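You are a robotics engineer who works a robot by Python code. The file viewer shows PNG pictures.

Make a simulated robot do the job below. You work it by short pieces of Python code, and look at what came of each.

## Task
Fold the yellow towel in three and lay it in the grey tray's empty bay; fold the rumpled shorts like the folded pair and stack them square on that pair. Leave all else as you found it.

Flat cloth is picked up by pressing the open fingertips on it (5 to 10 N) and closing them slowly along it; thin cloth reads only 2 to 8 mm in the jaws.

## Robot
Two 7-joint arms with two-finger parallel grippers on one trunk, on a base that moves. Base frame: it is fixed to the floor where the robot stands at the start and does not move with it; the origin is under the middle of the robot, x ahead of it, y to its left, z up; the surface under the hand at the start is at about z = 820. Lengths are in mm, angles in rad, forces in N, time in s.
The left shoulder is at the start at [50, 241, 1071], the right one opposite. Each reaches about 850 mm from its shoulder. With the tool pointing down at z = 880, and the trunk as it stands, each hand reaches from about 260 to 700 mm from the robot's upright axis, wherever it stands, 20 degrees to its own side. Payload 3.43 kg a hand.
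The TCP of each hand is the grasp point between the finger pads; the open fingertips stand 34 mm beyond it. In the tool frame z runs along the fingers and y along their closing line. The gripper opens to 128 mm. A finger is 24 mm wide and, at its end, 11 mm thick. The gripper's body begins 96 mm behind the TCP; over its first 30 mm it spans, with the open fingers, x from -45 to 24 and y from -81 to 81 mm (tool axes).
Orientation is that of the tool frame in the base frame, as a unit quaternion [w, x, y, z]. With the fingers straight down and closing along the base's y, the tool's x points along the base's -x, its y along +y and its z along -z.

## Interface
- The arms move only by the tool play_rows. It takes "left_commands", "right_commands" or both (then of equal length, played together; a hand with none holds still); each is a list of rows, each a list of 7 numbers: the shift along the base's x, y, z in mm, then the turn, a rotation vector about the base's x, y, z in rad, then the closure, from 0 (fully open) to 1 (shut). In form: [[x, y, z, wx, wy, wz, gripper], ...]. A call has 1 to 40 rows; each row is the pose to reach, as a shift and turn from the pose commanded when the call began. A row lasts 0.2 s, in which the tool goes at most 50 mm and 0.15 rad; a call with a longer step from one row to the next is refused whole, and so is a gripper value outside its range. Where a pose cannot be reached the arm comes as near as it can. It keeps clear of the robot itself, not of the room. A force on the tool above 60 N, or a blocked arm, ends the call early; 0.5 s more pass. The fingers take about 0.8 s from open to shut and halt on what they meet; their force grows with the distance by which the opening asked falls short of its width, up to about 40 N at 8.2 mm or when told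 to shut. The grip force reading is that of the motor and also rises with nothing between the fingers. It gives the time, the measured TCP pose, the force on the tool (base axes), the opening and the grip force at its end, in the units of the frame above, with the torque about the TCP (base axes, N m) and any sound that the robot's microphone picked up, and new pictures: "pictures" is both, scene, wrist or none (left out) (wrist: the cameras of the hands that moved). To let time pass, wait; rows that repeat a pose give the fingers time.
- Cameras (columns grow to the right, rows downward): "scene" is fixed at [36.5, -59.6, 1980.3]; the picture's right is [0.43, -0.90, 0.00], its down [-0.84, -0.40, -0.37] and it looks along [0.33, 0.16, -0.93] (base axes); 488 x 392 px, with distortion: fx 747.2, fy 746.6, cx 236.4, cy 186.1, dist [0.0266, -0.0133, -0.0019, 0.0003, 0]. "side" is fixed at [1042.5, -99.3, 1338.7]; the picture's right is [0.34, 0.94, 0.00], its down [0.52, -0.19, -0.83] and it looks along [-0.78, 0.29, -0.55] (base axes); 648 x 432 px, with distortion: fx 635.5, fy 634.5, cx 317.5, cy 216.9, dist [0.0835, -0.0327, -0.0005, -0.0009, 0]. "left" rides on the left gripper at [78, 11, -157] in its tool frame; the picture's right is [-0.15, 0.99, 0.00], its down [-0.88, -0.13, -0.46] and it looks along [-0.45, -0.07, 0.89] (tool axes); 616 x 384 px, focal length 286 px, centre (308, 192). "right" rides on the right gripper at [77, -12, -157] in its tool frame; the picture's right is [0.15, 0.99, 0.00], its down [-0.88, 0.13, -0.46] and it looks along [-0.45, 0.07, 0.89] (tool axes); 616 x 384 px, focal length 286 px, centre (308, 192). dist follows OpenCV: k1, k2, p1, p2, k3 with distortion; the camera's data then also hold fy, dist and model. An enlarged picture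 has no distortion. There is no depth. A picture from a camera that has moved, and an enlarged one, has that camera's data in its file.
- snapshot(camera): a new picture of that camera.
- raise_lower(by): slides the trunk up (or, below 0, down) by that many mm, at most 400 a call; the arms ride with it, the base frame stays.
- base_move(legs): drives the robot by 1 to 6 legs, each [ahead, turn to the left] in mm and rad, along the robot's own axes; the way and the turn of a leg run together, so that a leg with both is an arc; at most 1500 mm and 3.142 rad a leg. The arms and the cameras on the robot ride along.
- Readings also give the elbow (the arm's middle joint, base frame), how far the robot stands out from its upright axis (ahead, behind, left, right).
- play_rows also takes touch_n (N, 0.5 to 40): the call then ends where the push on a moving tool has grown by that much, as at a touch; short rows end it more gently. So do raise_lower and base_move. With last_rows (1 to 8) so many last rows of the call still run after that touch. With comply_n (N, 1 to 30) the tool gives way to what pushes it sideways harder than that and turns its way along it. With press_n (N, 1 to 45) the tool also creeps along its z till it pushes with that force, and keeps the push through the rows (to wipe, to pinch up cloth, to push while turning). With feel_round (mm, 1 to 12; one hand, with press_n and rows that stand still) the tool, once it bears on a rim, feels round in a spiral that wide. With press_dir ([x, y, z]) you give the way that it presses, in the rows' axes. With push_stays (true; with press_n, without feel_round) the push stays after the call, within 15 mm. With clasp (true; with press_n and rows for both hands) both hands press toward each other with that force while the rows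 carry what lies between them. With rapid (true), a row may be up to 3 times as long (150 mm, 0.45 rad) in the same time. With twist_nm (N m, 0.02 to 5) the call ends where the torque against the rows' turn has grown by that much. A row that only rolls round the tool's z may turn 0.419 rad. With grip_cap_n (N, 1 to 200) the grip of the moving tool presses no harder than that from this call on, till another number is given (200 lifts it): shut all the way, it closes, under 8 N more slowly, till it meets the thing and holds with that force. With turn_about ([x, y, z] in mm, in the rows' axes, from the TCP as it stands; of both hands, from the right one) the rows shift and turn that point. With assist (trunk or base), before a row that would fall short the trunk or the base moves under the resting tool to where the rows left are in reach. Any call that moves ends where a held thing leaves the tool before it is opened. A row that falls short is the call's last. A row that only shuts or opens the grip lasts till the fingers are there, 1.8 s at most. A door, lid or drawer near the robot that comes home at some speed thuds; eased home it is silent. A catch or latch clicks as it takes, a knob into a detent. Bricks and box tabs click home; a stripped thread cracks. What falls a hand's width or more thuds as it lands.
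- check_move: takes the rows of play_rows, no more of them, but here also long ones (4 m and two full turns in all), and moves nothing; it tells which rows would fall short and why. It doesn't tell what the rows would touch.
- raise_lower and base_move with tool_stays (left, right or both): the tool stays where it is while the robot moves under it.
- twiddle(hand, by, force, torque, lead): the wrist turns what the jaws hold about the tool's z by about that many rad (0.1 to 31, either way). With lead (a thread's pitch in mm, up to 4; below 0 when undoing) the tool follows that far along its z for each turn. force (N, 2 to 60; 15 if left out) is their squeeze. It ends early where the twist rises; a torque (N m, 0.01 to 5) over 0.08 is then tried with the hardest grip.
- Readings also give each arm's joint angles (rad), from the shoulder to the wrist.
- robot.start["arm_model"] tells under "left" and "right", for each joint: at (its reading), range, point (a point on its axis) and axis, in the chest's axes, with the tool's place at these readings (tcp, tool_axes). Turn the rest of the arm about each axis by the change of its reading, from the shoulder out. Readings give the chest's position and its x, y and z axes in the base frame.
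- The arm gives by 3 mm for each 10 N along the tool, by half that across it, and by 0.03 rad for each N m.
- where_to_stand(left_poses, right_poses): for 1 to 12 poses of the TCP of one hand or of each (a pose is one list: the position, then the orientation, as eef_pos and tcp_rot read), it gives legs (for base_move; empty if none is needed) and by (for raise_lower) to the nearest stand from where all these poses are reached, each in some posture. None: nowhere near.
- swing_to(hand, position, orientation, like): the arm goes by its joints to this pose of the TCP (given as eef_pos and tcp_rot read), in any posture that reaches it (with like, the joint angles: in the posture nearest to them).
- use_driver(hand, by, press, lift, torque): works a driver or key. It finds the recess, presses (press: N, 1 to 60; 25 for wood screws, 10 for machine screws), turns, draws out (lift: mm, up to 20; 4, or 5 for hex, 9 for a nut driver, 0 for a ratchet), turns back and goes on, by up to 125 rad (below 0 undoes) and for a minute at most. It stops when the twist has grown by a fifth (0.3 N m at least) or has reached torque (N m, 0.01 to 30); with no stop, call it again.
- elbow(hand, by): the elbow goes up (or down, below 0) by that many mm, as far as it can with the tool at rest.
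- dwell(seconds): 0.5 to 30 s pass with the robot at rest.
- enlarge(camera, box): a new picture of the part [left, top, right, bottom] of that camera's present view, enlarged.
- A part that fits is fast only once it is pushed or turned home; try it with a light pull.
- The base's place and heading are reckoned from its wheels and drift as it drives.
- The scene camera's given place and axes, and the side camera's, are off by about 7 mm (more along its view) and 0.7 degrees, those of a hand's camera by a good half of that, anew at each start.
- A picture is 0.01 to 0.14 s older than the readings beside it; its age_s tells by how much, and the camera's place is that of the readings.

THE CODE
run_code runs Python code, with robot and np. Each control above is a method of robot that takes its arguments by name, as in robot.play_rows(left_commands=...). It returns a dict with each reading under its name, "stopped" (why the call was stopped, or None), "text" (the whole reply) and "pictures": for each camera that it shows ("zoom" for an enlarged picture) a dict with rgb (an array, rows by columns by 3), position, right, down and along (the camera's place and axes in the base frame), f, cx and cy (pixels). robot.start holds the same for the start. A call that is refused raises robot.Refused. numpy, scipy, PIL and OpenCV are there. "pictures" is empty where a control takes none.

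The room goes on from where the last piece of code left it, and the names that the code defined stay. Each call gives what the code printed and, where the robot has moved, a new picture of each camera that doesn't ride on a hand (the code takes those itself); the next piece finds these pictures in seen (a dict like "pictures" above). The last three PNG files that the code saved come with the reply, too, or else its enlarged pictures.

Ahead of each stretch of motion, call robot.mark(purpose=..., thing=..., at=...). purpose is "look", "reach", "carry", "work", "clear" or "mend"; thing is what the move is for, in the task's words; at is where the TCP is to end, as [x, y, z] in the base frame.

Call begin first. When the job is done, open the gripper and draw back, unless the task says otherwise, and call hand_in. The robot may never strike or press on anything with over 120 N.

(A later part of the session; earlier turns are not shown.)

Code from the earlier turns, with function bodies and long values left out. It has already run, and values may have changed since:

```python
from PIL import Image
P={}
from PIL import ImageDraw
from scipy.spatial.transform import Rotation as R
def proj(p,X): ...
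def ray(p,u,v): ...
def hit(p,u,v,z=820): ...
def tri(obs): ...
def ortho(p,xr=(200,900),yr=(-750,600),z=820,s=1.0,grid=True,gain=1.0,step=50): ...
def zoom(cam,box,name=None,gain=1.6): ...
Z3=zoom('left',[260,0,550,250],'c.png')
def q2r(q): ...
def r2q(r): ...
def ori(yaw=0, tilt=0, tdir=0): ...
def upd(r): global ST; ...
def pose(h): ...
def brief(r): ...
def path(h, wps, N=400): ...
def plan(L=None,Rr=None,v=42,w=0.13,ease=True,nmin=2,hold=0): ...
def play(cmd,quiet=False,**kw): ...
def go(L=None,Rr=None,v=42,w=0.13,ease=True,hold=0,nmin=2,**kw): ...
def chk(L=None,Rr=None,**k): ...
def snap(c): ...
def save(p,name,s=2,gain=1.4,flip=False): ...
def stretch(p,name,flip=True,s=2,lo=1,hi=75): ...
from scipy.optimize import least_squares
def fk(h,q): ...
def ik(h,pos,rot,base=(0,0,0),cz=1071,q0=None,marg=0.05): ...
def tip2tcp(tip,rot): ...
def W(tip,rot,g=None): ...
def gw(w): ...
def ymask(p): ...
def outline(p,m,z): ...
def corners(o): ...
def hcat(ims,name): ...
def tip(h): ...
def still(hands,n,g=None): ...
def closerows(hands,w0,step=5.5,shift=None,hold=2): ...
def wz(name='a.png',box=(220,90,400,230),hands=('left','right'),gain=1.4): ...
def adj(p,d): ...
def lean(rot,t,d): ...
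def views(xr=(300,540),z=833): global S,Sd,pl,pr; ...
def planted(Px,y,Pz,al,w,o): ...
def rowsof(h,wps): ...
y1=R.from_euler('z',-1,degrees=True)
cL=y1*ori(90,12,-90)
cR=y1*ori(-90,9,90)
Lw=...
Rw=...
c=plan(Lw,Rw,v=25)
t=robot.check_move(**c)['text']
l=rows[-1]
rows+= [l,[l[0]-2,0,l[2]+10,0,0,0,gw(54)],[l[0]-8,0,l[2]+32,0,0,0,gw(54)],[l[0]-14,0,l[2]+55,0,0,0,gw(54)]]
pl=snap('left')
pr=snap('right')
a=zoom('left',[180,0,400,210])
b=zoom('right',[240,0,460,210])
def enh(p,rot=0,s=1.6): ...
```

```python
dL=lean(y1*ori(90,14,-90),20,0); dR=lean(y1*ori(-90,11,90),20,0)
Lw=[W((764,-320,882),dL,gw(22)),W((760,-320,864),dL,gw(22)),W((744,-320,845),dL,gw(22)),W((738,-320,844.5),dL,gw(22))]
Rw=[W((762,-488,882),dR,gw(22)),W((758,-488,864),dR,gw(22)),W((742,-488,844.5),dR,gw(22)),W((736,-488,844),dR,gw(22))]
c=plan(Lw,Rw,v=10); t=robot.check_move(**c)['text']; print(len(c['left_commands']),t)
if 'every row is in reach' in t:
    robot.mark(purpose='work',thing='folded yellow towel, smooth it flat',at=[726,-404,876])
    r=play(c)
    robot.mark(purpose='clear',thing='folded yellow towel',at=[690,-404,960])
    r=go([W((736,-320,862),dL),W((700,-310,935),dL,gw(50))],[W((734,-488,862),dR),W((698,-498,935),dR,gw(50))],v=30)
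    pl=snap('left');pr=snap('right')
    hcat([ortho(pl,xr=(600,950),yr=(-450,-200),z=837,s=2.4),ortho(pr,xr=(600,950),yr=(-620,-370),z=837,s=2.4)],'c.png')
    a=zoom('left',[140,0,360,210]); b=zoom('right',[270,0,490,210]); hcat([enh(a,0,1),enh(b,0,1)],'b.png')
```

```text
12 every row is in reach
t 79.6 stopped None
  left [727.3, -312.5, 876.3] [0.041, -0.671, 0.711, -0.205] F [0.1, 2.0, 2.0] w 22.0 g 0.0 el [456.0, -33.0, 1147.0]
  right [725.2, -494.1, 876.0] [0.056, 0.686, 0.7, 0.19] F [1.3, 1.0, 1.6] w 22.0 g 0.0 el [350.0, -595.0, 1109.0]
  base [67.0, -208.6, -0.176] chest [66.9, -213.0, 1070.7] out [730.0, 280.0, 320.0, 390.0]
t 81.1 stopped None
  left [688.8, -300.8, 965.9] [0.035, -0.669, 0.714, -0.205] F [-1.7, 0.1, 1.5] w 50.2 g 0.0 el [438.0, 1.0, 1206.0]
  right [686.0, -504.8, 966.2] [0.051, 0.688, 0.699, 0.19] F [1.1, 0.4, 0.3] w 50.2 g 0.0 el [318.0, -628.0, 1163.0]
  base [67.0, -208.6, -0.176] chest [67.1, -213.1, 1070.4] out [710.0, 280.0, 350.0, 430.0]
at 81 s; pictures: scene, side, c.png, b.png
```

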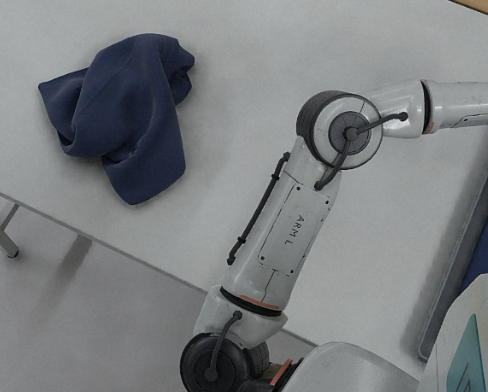

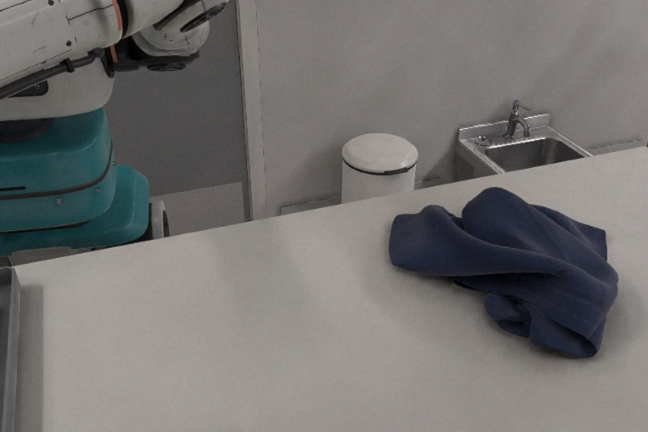

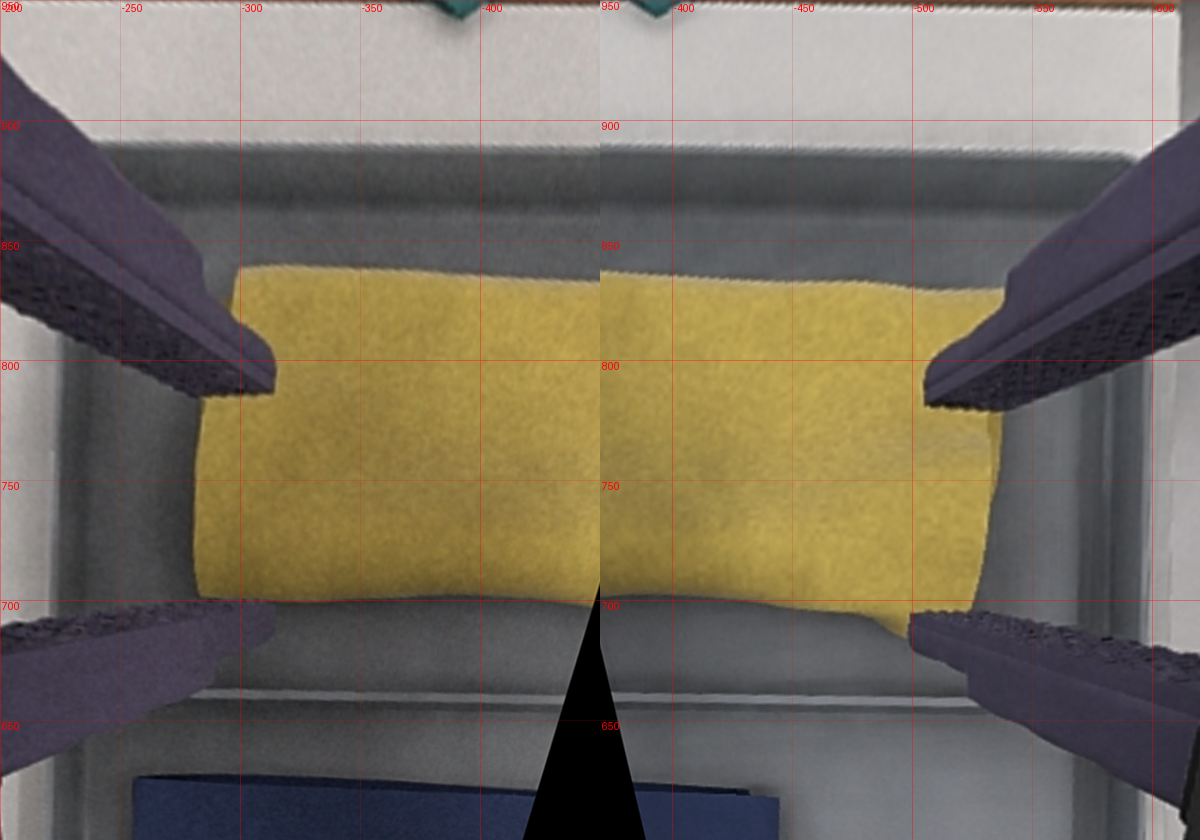

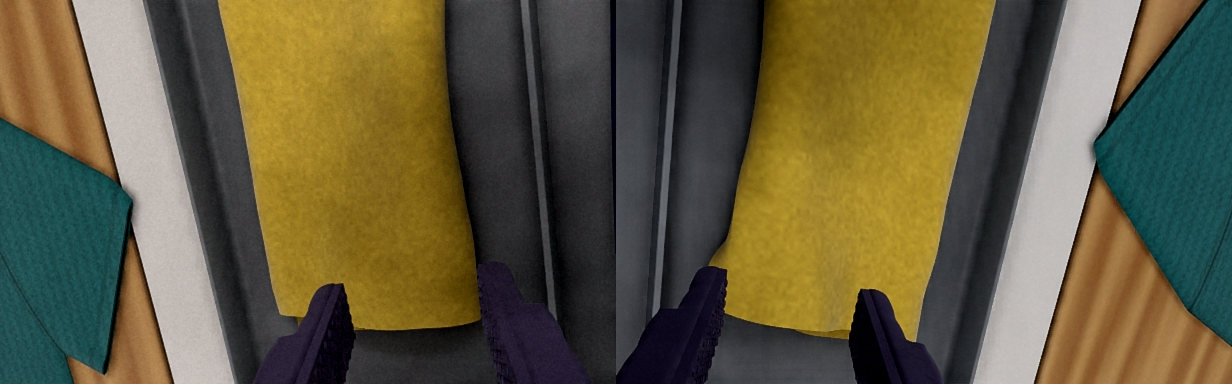

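```python
def enh2(p,s=2,gamma=1.0):
    im=p['rgb'].astype(np.float32); m=(im[...,2]>im[...,0]*1.15+3)
    g=im.mean(-1); lo,hi=np.percentile(g[m],0.5),np.percentile(g[m],99.5)
    o=np.clip((g-lo*0.6)/(hi*1.1-lo*0.6),0,1)**gamma*255
    o=np.stack([o,o,o],-1); o[~m]=o[~m]*np.array([1,0.93,0.85])
    I=Image.fromarray(o.astype(np.uint8)); return I.resize((int(I.width*s),int(I.height*s)),Image.LANCZOS)
A1=zoom('side',[380,180,630,365]); enh2(A1).save('a.png')
A2=zoom('scene',[25,25,215,212]); enh2(A2,2.5).save('b.png')
A3=zoom('side',[445,255,625,365]); enh2(A3).save('c.png')
```

```text
at 81 s; pictures: a.png, b.png, c.png
```

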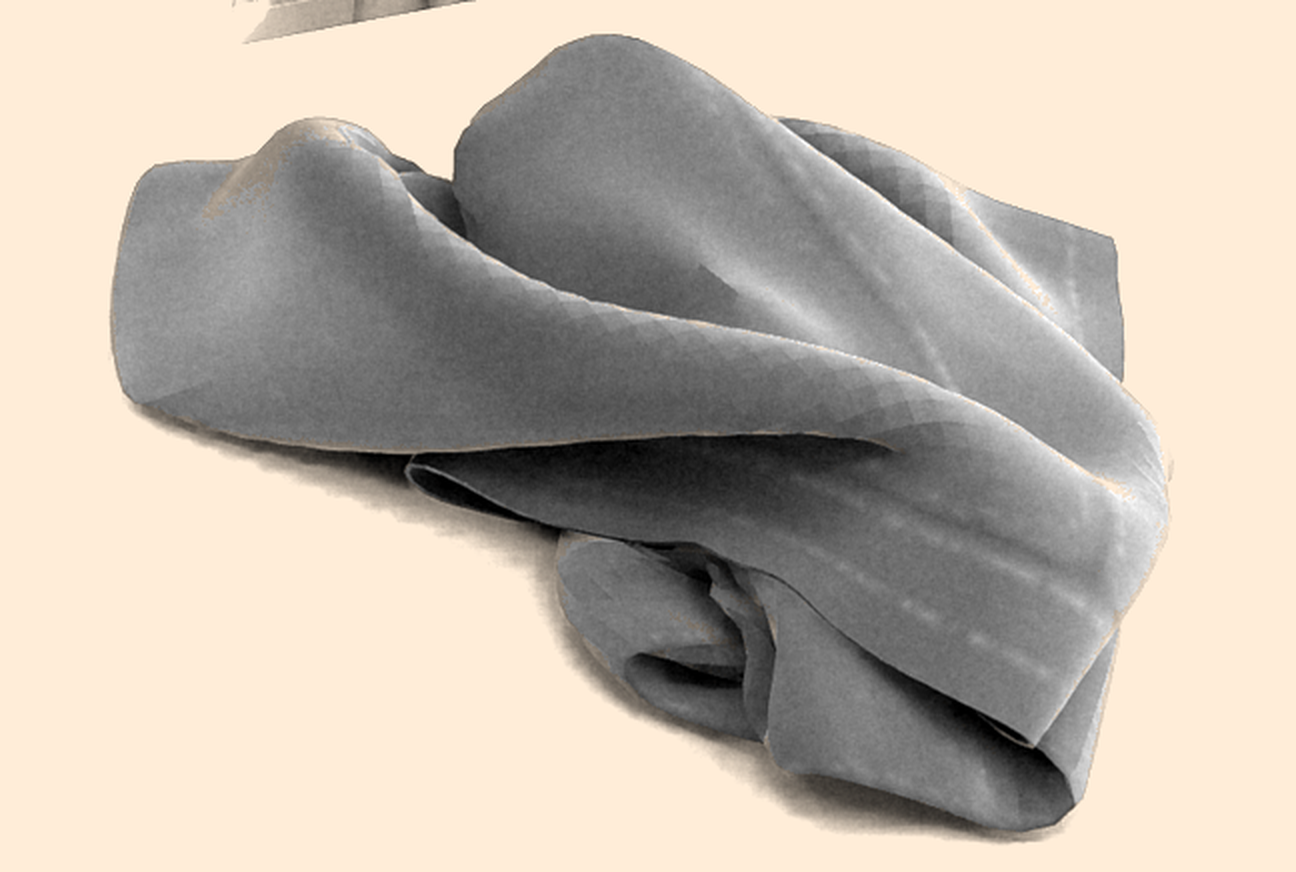

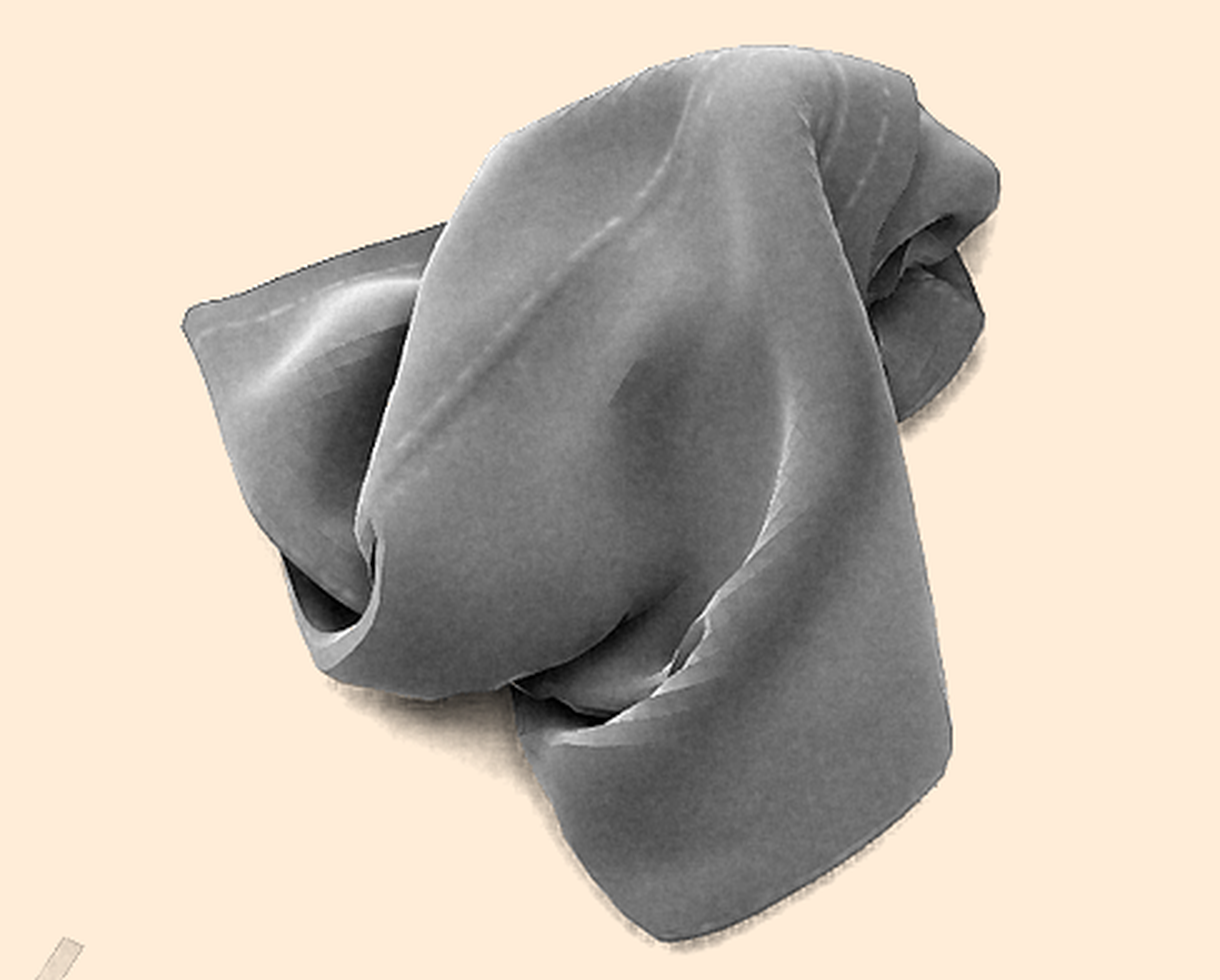

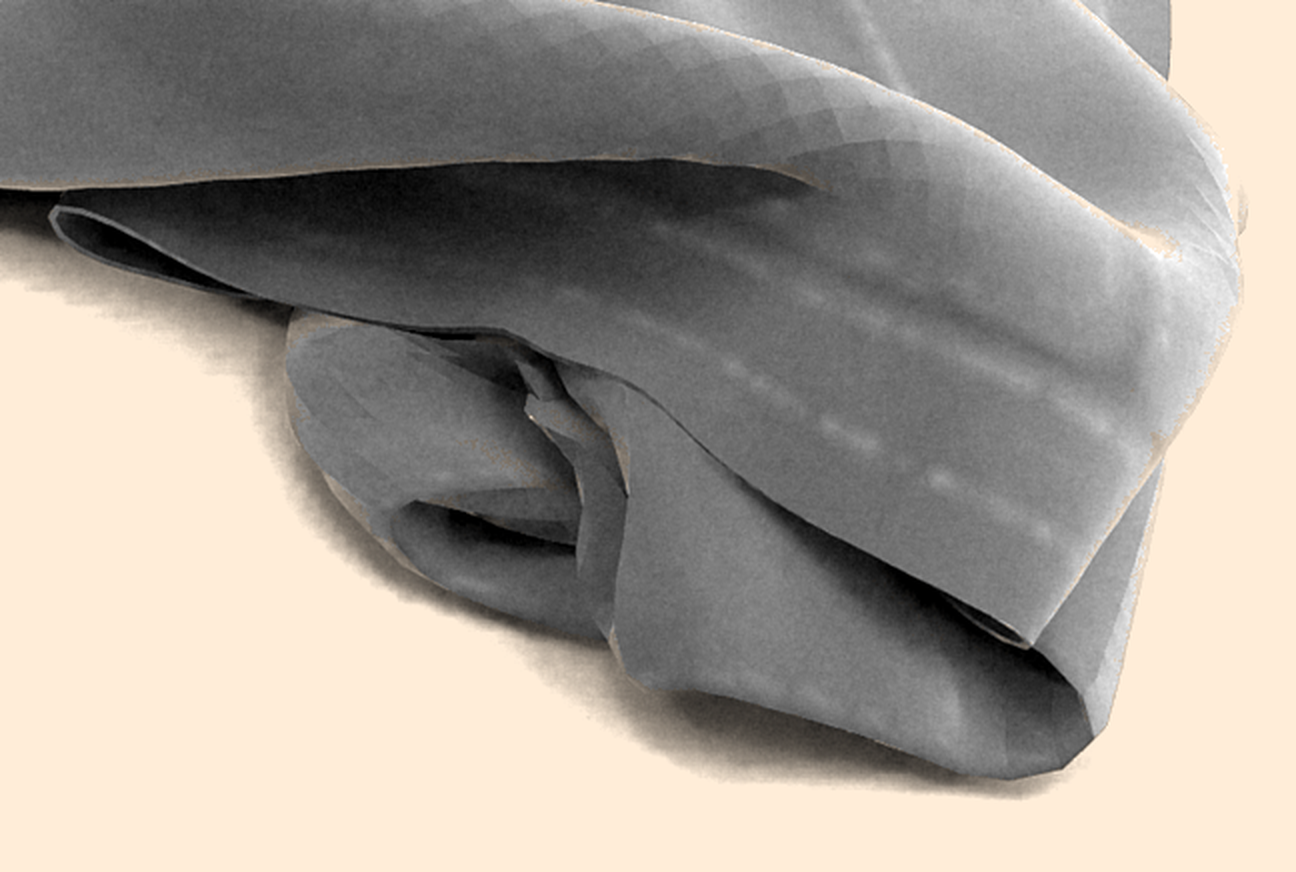

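```python
def crop(p,u,v,h=16,s=10,gain=1.6):
    u0,v0=int(u-h),int(v-h)
    im=np.pad(p['rgb'],((h*2,h*2),(h*2,h*2),(0,0)))[v0+2*h:v0+4*h,u0+2*h:u0+4*h]
    I=Image.fromarray((255*(im/255.)**(1/gain)).astype(np.uint8)).resize((2*h*s,2*h*s),Image.BICUBIC); d=ImageDraw.Draw(I)
    x,y=(u-u0+0.5)*s,(v-v0+0.5)*s; d.line([(x-8,y),(x+8,y)],fill='red'); d.line([(x,y-8),(x,y+8)],fill='red'); d.text((2,2),'%.1f,%.1f'%(u,v),fill='red')
    return I
s0=robot.start
def ftip(s,h,sg):
    p=np.array(s[h+'_eef_pos']); r=q2r(s[h+'_tcp_rot']); return p+r.apply([0,sg*(s[h+'_grip_width']/2+5),34])
X=dict(Lm=ftip(s0,'left',-1),Lp=ftip(s0,'left',1),Rp=ftip(s0,'right',1),NL=np.array([335.5,60.5,824]),NR=np.array([332,-187.5,824]),FL=np.array([777,45,824.]))
rows=[]
for cam,keys in [('scene',['Lm','Rp','NL','NR','FL']),('side',['Lm','Lp','Rp','NL','NR'])]:
    ims=[crop(P[cam],*proj(P[cam],X[k]),h=14,s=9) for k in keys]; hcat(ims,cam+'.png')
```

```text
at 81 s; pictures: scene.png, side.png
```

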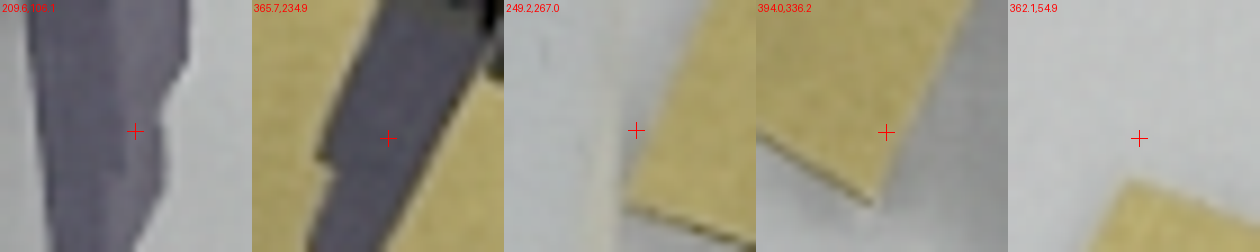

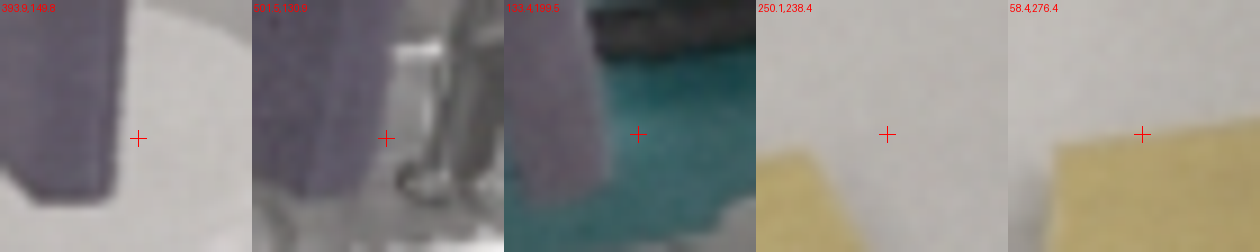

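```python
def corr(p,c):
    q=dict(p); Rr_=R.from_rotvec(c[3:]); q['position']=p['position']+c[:3]
    for k in('right','down','along'): q[k]=Rr_.apply(p[k])
    return q
obs={'scene':[(X['NL'],248.0,275.2),(X['NR'],392.6,344.0),(X['FL'],361.1,59.5),(X['Lm']+[-12,0,0],205.2,122.3),(X['Rp']+[-12,0,0],361.0,249.7)],
     'side':[(X['Lm']+[12,0,0],386.4,156.8),(X['Lp']+[12,0,0],493,137.4),(X['Rp']+[12,0,0],124.4,206.7),(X['NL'],241.1,240.1),(X['NR'],48.7,277.8)]}
CAL={}
for cam in obs:
    f=lambda c: np.r_[np.concatenate([proj(corr(P[cam],c),x)-[u,v] for x,u,v in obs[cam]])/0.8,c[:3]/8,c[3:]/0.012]
    s=least_squares(f,np.zeros(6),x_scale=[1,1,1,.001,.001,.001]); CAL[cam]=s.x; print(cam,np.round(s.x[:3],1),np.round(np.degrees(s.x[3:]),2),np.round(f(s.x)[:10]*0.8,1))
def cs(p,cam): return corr(p,CAL[cam])
a1=cs(A1,'side');a2=cs(A2,'scene')
def T(*o):
    x,e=tri(o); return np.round(x).tolist(),e
print('band far end',T((a1,1035/2,745/2),(a2,915/2.5,80/2.5)))
print('left corner',T((a1,1113/2,240/2),(a2,185/2.5,320/2.5)))
print('lobe corner',T((a1,135/2,402/2),(a2,948/2.5,768/2.5)))
print('lobe corner2',T((a1,152/2,166/2),(a2,668/2.5,938/2.5)))
print('seam/band',T((a1,1110/2,560/2),(a2,800/2.5,50/2.5)))
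print('lower band',T((a1,775/2,765/2),(a2,998/2.5,185/2.5)))
for z in (826,835,845): print('waist corner',z,np.round(hit(a1,410/2,467/2,z)))
hcat([ortho(a2,xr=(330,720),yr=(200,580),z=850,s=1.7,gain=1.8),ortho(Z3,xr=(330,720),yr=(200,580),z=850,s=1.7,gain=1.8)],'a.png')
```

```text
scene [13.3  3.7  4.9] [ 0.02  0.14 -0.14] [ 0.2 -0.7  0.6 -0.4 -0.3  1.5 -0.8 -1.2  0.3  0.7]
side [8.6 4.1 3.5] [ 0.25  0.11 -0.44] [-0.2 -0.1  0.6  0.1  0.1  0.  -0.7 -0.2  0.2  0.2]
band far end ([672.0, 360.0, 839.0], [6.3, 6.3])
left corner ([491.0, 546.0, 821.0], [5.7, 5.7])
lobe corner ([454.0, 237.0, 817.0], [3.2, 3.2])
lobe corner2 ([361.0, 288.0, 828.0], [3.4, 3.4])
seam/band ([650.0, 390.0, 869.0], [7.2, 7.2])
lower band ([648.0, 313.0, 829.0], [0.4, 0.4])
waist corner 826 [516. 292. 826.]
waist corner 835 [525. 286. 835.]
waist corner 845 [536. 278. 845.]
at 81 s; pictures: a.png
```

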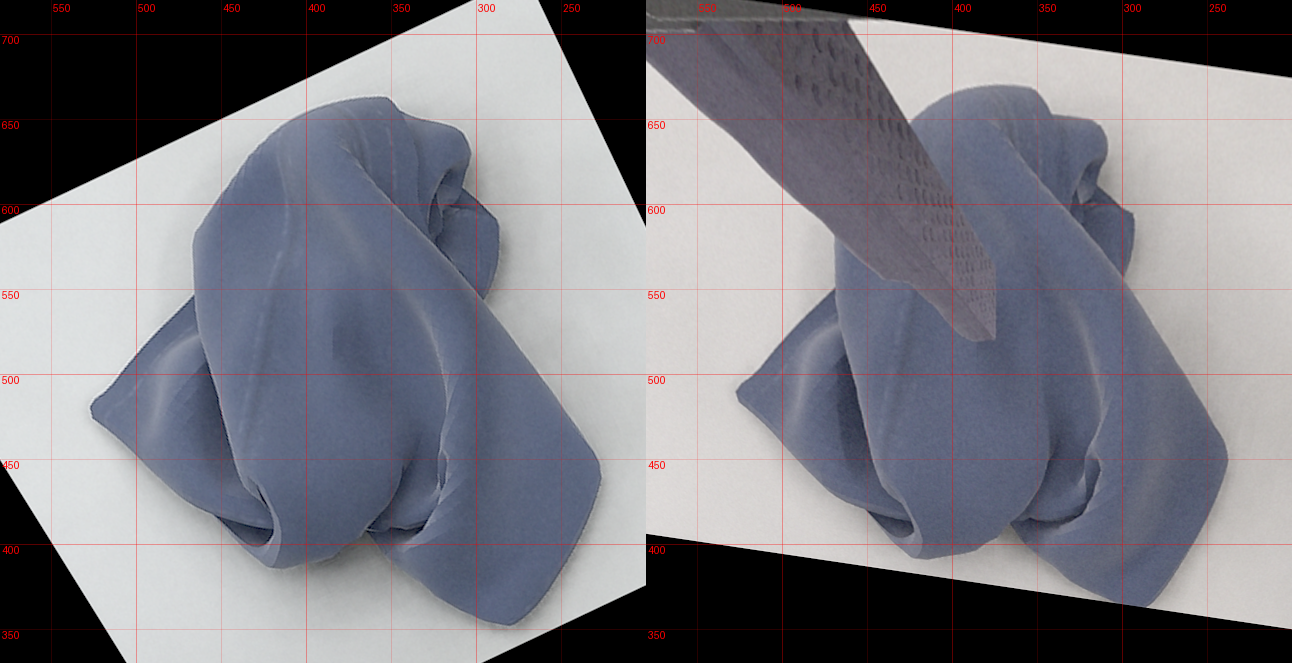

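```python
robot.mark(purpose='clear',thing='folded yellow towel',at=[500,-330,1050])
yb=R.from_euler('z',-10,degrees=True)
r=go([W((560,-215,1020),yb*lean(ori(90,0,-90),18,0),gw(60))],[W((500,-480,1020),yb*lean(ori(-90,5,90),18,0),gw(60))])
pr=snap('right');pl=snap('left')
zoom('right',[330,0,560,200],'a.png',1.2)
hcat([Image.fromarray(pl['rgb']),Image.fromarray(pr['rgb'])],'b.png')
ortho(pr,xr=(300,950),yr=(-650,-200),z=840,s=1.6,gain=1.3).save('c.png')
```

```text
t 83.0 stopped None
  left [549.4, -213.6, 1052.9] [0.102, -0.635, 0.756, -0.12] F [-1.1, 0.8, 2.0] w 59.3 g 0.0 el [367.0, 78.0, 1292.0]
  right [488.9, -481.0, 1052.4] [0.094, 0.75, 0.641, 0.133] F [1.3, 0.4, -1.2] w 59.3 g 0.2 el [197.0, -692.0, 1234.0]
  base [67.0, -208.6, -0.176] chest [67.0, -213.0, 1069.8] out [520.0, 280.0, 410.0, 520.0]
at 83 s; pictures: scene, side, a.png, b.png, c.png
```

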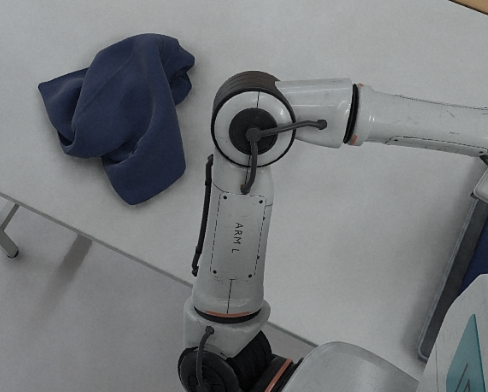

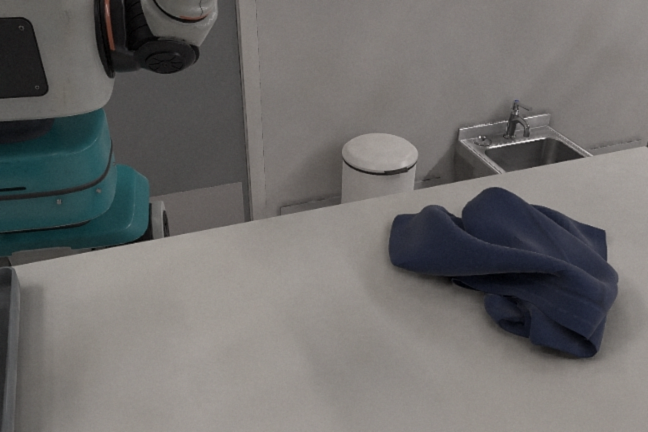

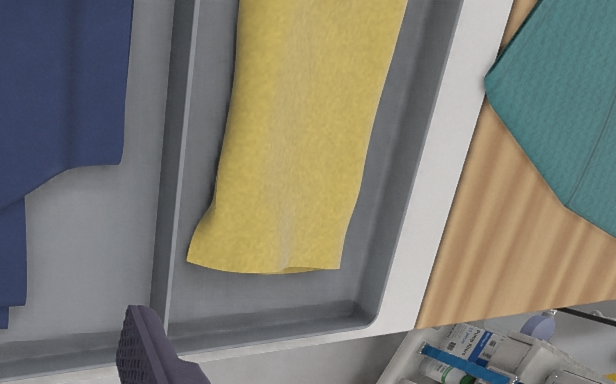

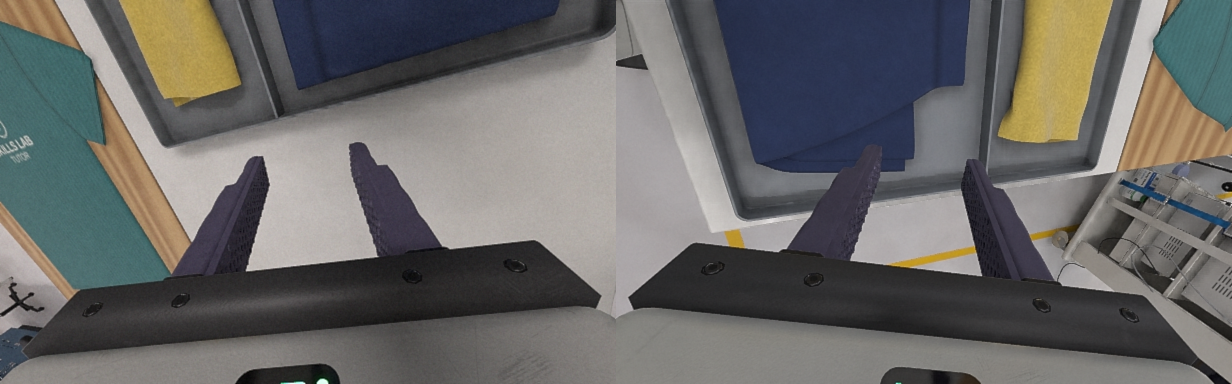

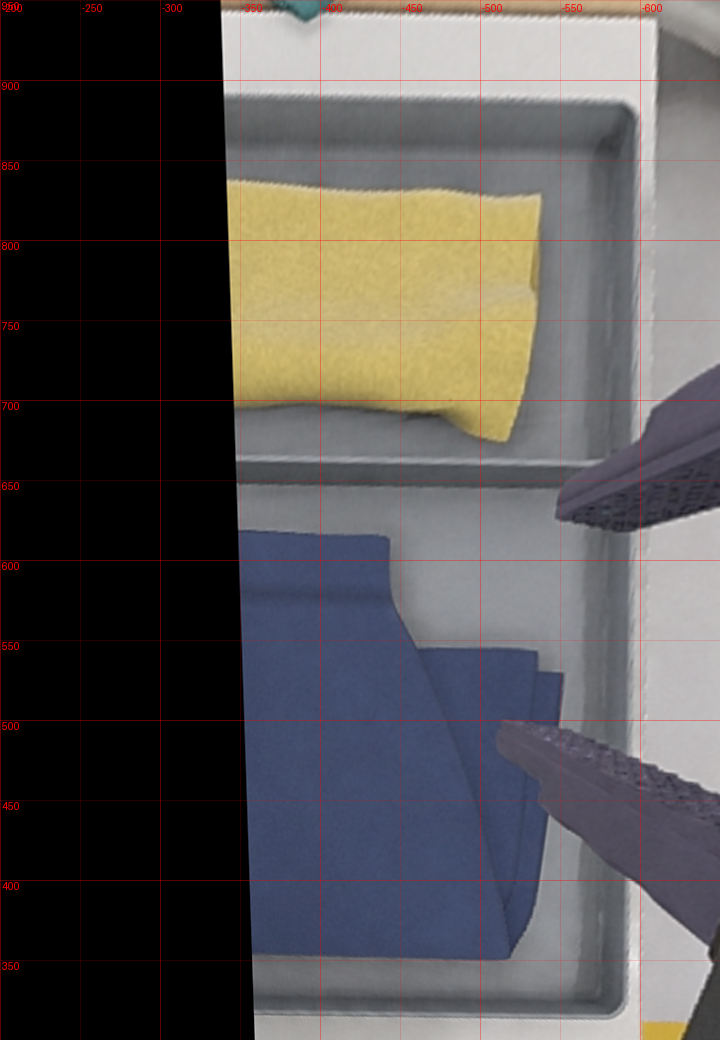

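```python
a=zoom('right',[365,60,465,160]); b=zoom('left',[150,20,260,120])
enh(a,0,2).save('a.png'); enh(b,0,2).save('b.png')
ortho(pl,xr=(550,950),yr=(-450,-200),z=838,s=2.5,gain=1.3).save('c.png')
M_l2,M_r2=pl,pr
```

```text
at 83 s; pictures: a.png, b.png, c.png
```

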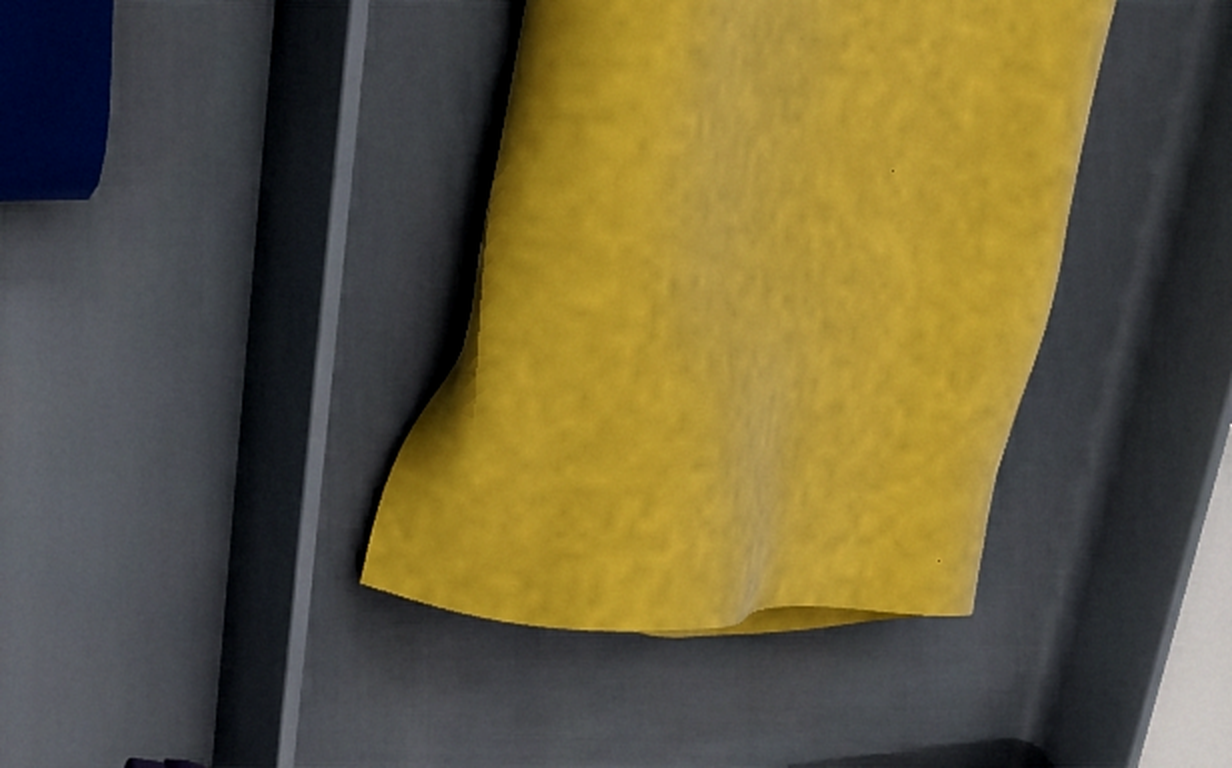

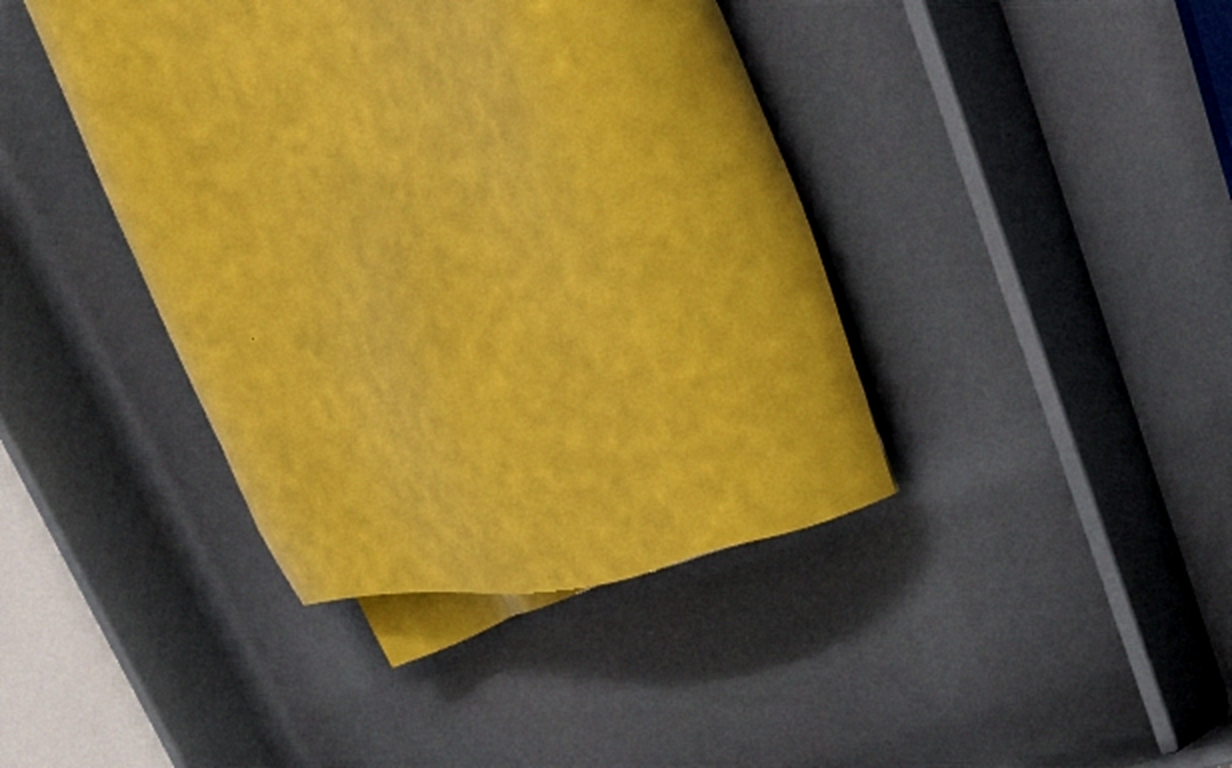

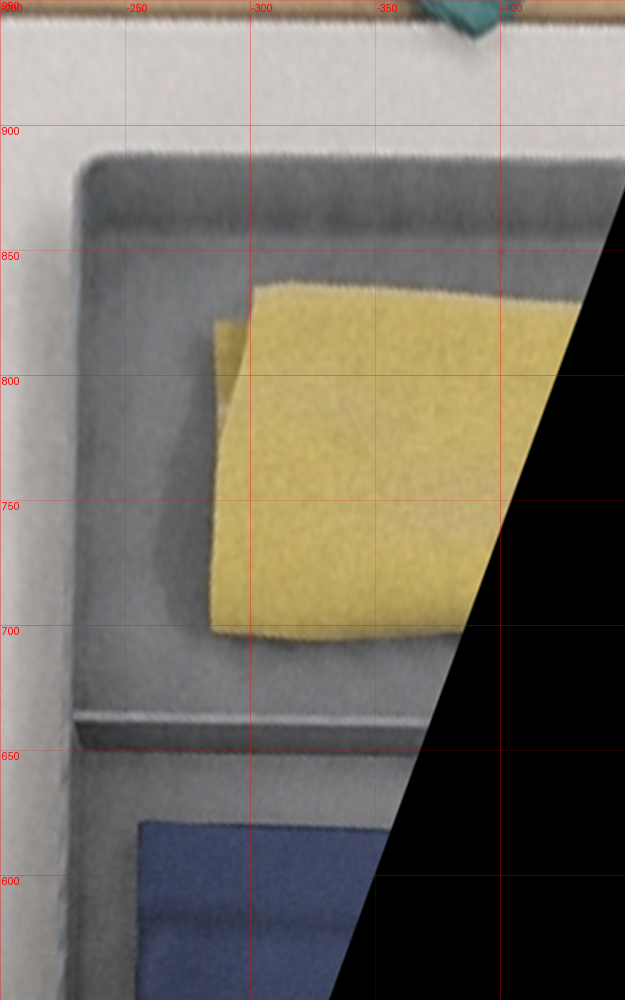

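```python
eL=lean(y1*ori(90,14,-90),28,0); eR=lean(y1*ori(-90,11,90),28,0)
# near finger's lowest edge = centre - 21*(cos28, sin28) - 2.5
Lw=[W((730,-312,890),eL,gw(20)),W((768,-322,862),eL,gw(20)),W((774,-322,848.5),eL,gw(20)),W((792,-322,848),eL,gw(20))]
Rw=[W((725,-492,890),eR,gw(20)),W((766,-488,862),eR,gw(20)),W((772,-488,848),eR,gw(20)),W((790,-488,847.5),eR,gw(20))]
c=plan(Lw[:2],Rw[:2]); t=robot.check_move(**plan(Lw,Rw))['text']; print(t)
if 'every row is in reach' in t:
    robot.mark(purpose='mend',thing='folded yellow towel, propped hem',at=[776,-405,878])
    r=play(c,quiet=True); r=go(Lw[2:],Rw[2:],v=6)
    robot.mark(purpose='clear',thing='folded yellow towel',at=[560,-380,1030])
    r=go([W((790,-322,866),eL),W((700,-300,935),eL,gw(60))],[W((788,-488,866),eR),W((690,-495,935),eR,gw(60))],v=30)
    pl=snap('left');pr=snap('right')
    hcat([ortho(pl,xr=(600,950),yr=(-450,-200),z=837,s=2.4),ortho(pr,xr=(600,950),yr=(-620,-370),z=837,s=2.4)],'c.png')
    a=zoom('left',[150,0,370,210]); b=zoom('right',[270,0,490,210]); hcat([enh(a,0,1),enh(b,0,1)],'b.png')
```

```text
every row is in reach
t 87.1 stopped None
  left [776.8, -313.6, 878.1] [0.088, -0.654, 0.708, -0.25] F [-1.6, 0.3, 3.4] w 20.1 g 0.1 el [457.0, -50.0, 1127.0]
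  right [773.5, -494.4, 878.2] [0.106, 0.671, 0.693, 0.239] F [0.2, 0.3, 2.3] w 20.1 g 0.1 el [364.0, -568.0, 1093.0]
  base [67.0, -208.6, -0.176] chest [66.7, -213.1, 1071.2] out [780.0, 280.0, 300.0, 360.0]
t 89.1 stopped None
  left [684.4, -291.7, 964.1] [0.088, -0.655, 0.707, -0.253] F [-0.4, 0.4, -0.1] w 60.8 g 0.0 el [427.0, 19.0, 1227.0]
  right [674.0, -501.7, 963.7] [0.103, 0.673, 0.692, 0.24] F [2.0, 0.8, 1.8] w 61.2 g 0.0 el [287.0, -664.0, 1165.0]
  base [67.0, -208.6, -0.176] chest [66.9, -213.1, 1070.7] out [700.0, 280.0, 360.0, 480.0]
at 89 s; pictures: scene, side, c.png, b.png
```

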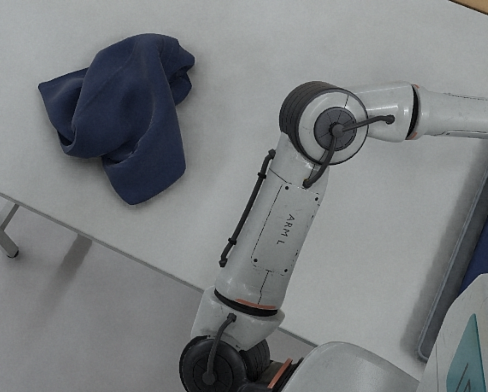

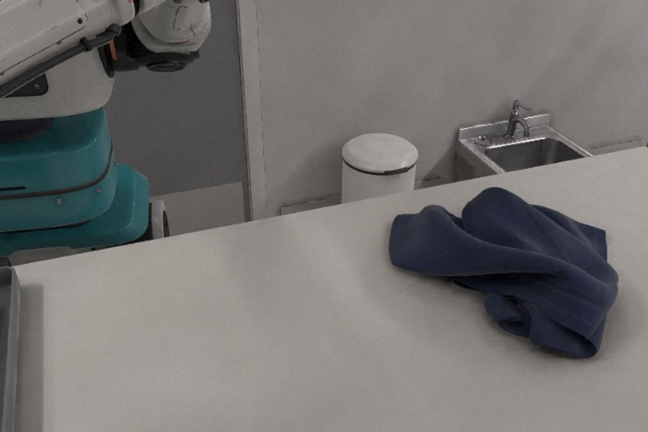

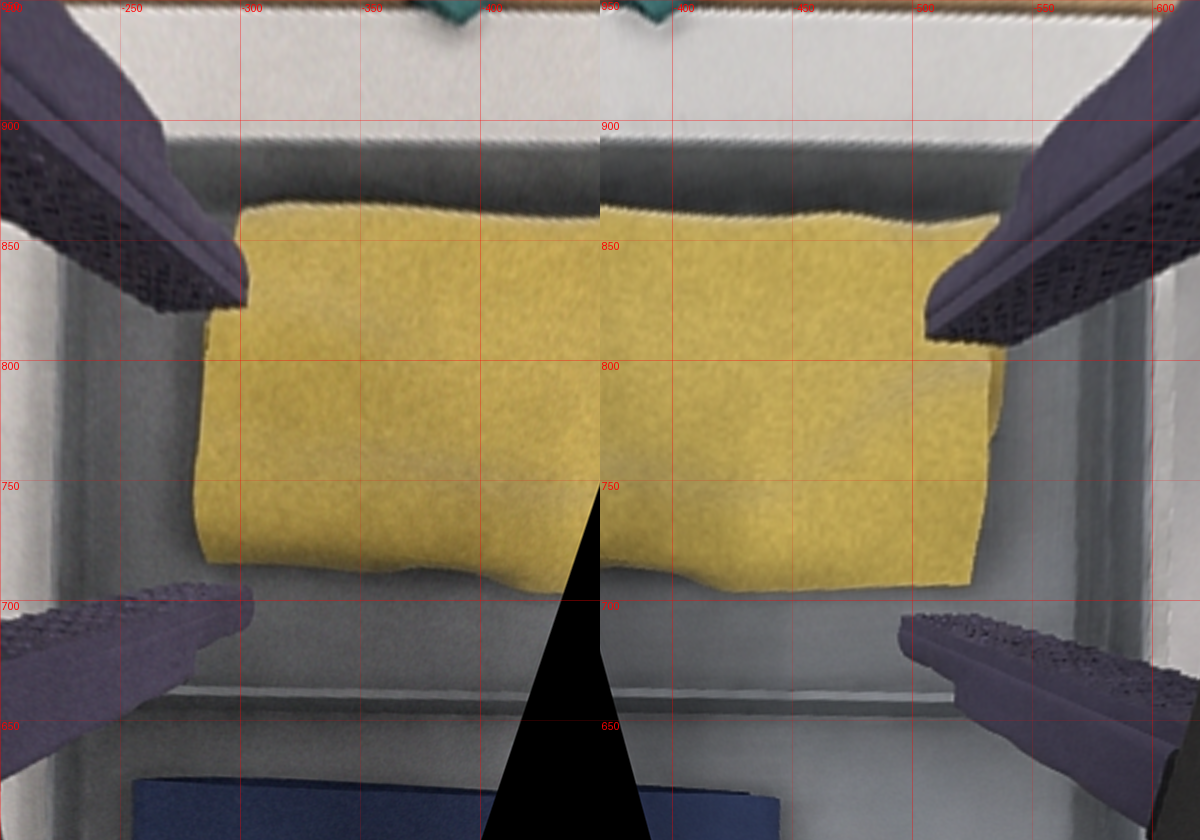

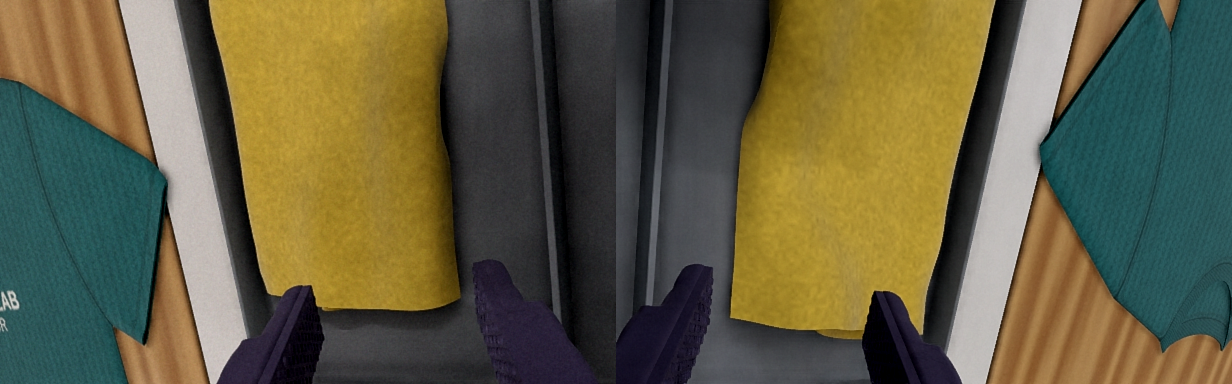

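```python
robot.mark(purpose='clear',thing='folded yellow towel',at=[520,-340,1050])
r=go([W((570,-215,1020),yb*lean(ori(90,0,-90),18,0),gw(60))],[W((500,-480,1020),yb*lean(ori(-90,5,90),18,0),gw(60))],quiet=True)
robot.mark(purpose='reach',thing='rumpled shorts',at=[560,230,1050])
r=upd(robot.base_move(legs=[[-50,1.65],[385,0],[0,-1.474]])); brief(r)
pl=snap('left');pr=snap('right');S=snap('scene');Sd=snap('side')
save(pl,'a.png',gain=1.5)
hcat([ortho(cs(S,'scene'),xr=(250,750),yr=(150,600),z=824,s=1.4,gain=1.6),ortho(pl,xr=(250,750),yr=(150,600),z=824,s=1.4,gain=1.6)],'b.png')
```

```text
t 101.2 stopped None
  left [545.9, 219.1, 1052.0] [0.109, -0.694, 0.703, -0.112] F [-0.4, 1.4, 0.3] w 60.8 g 0.2 el [311.0, 474.0, 1289.0]
  right [520.8, -57.1, 1051.8] [0.081, 0.694, 0.701, 0.142] F [-0.1, 0.9, -0.2] w 61.2 g 0.0 el [269.0, -315.0, 1231.0]
  base [59.0, 135.1, -0.009] chest [59.3, 137.8, 1070.6] out [540.0, 280.0, 410.0, 520.0]
at 101 s; pictures: scene, side, a.png, b.png
```

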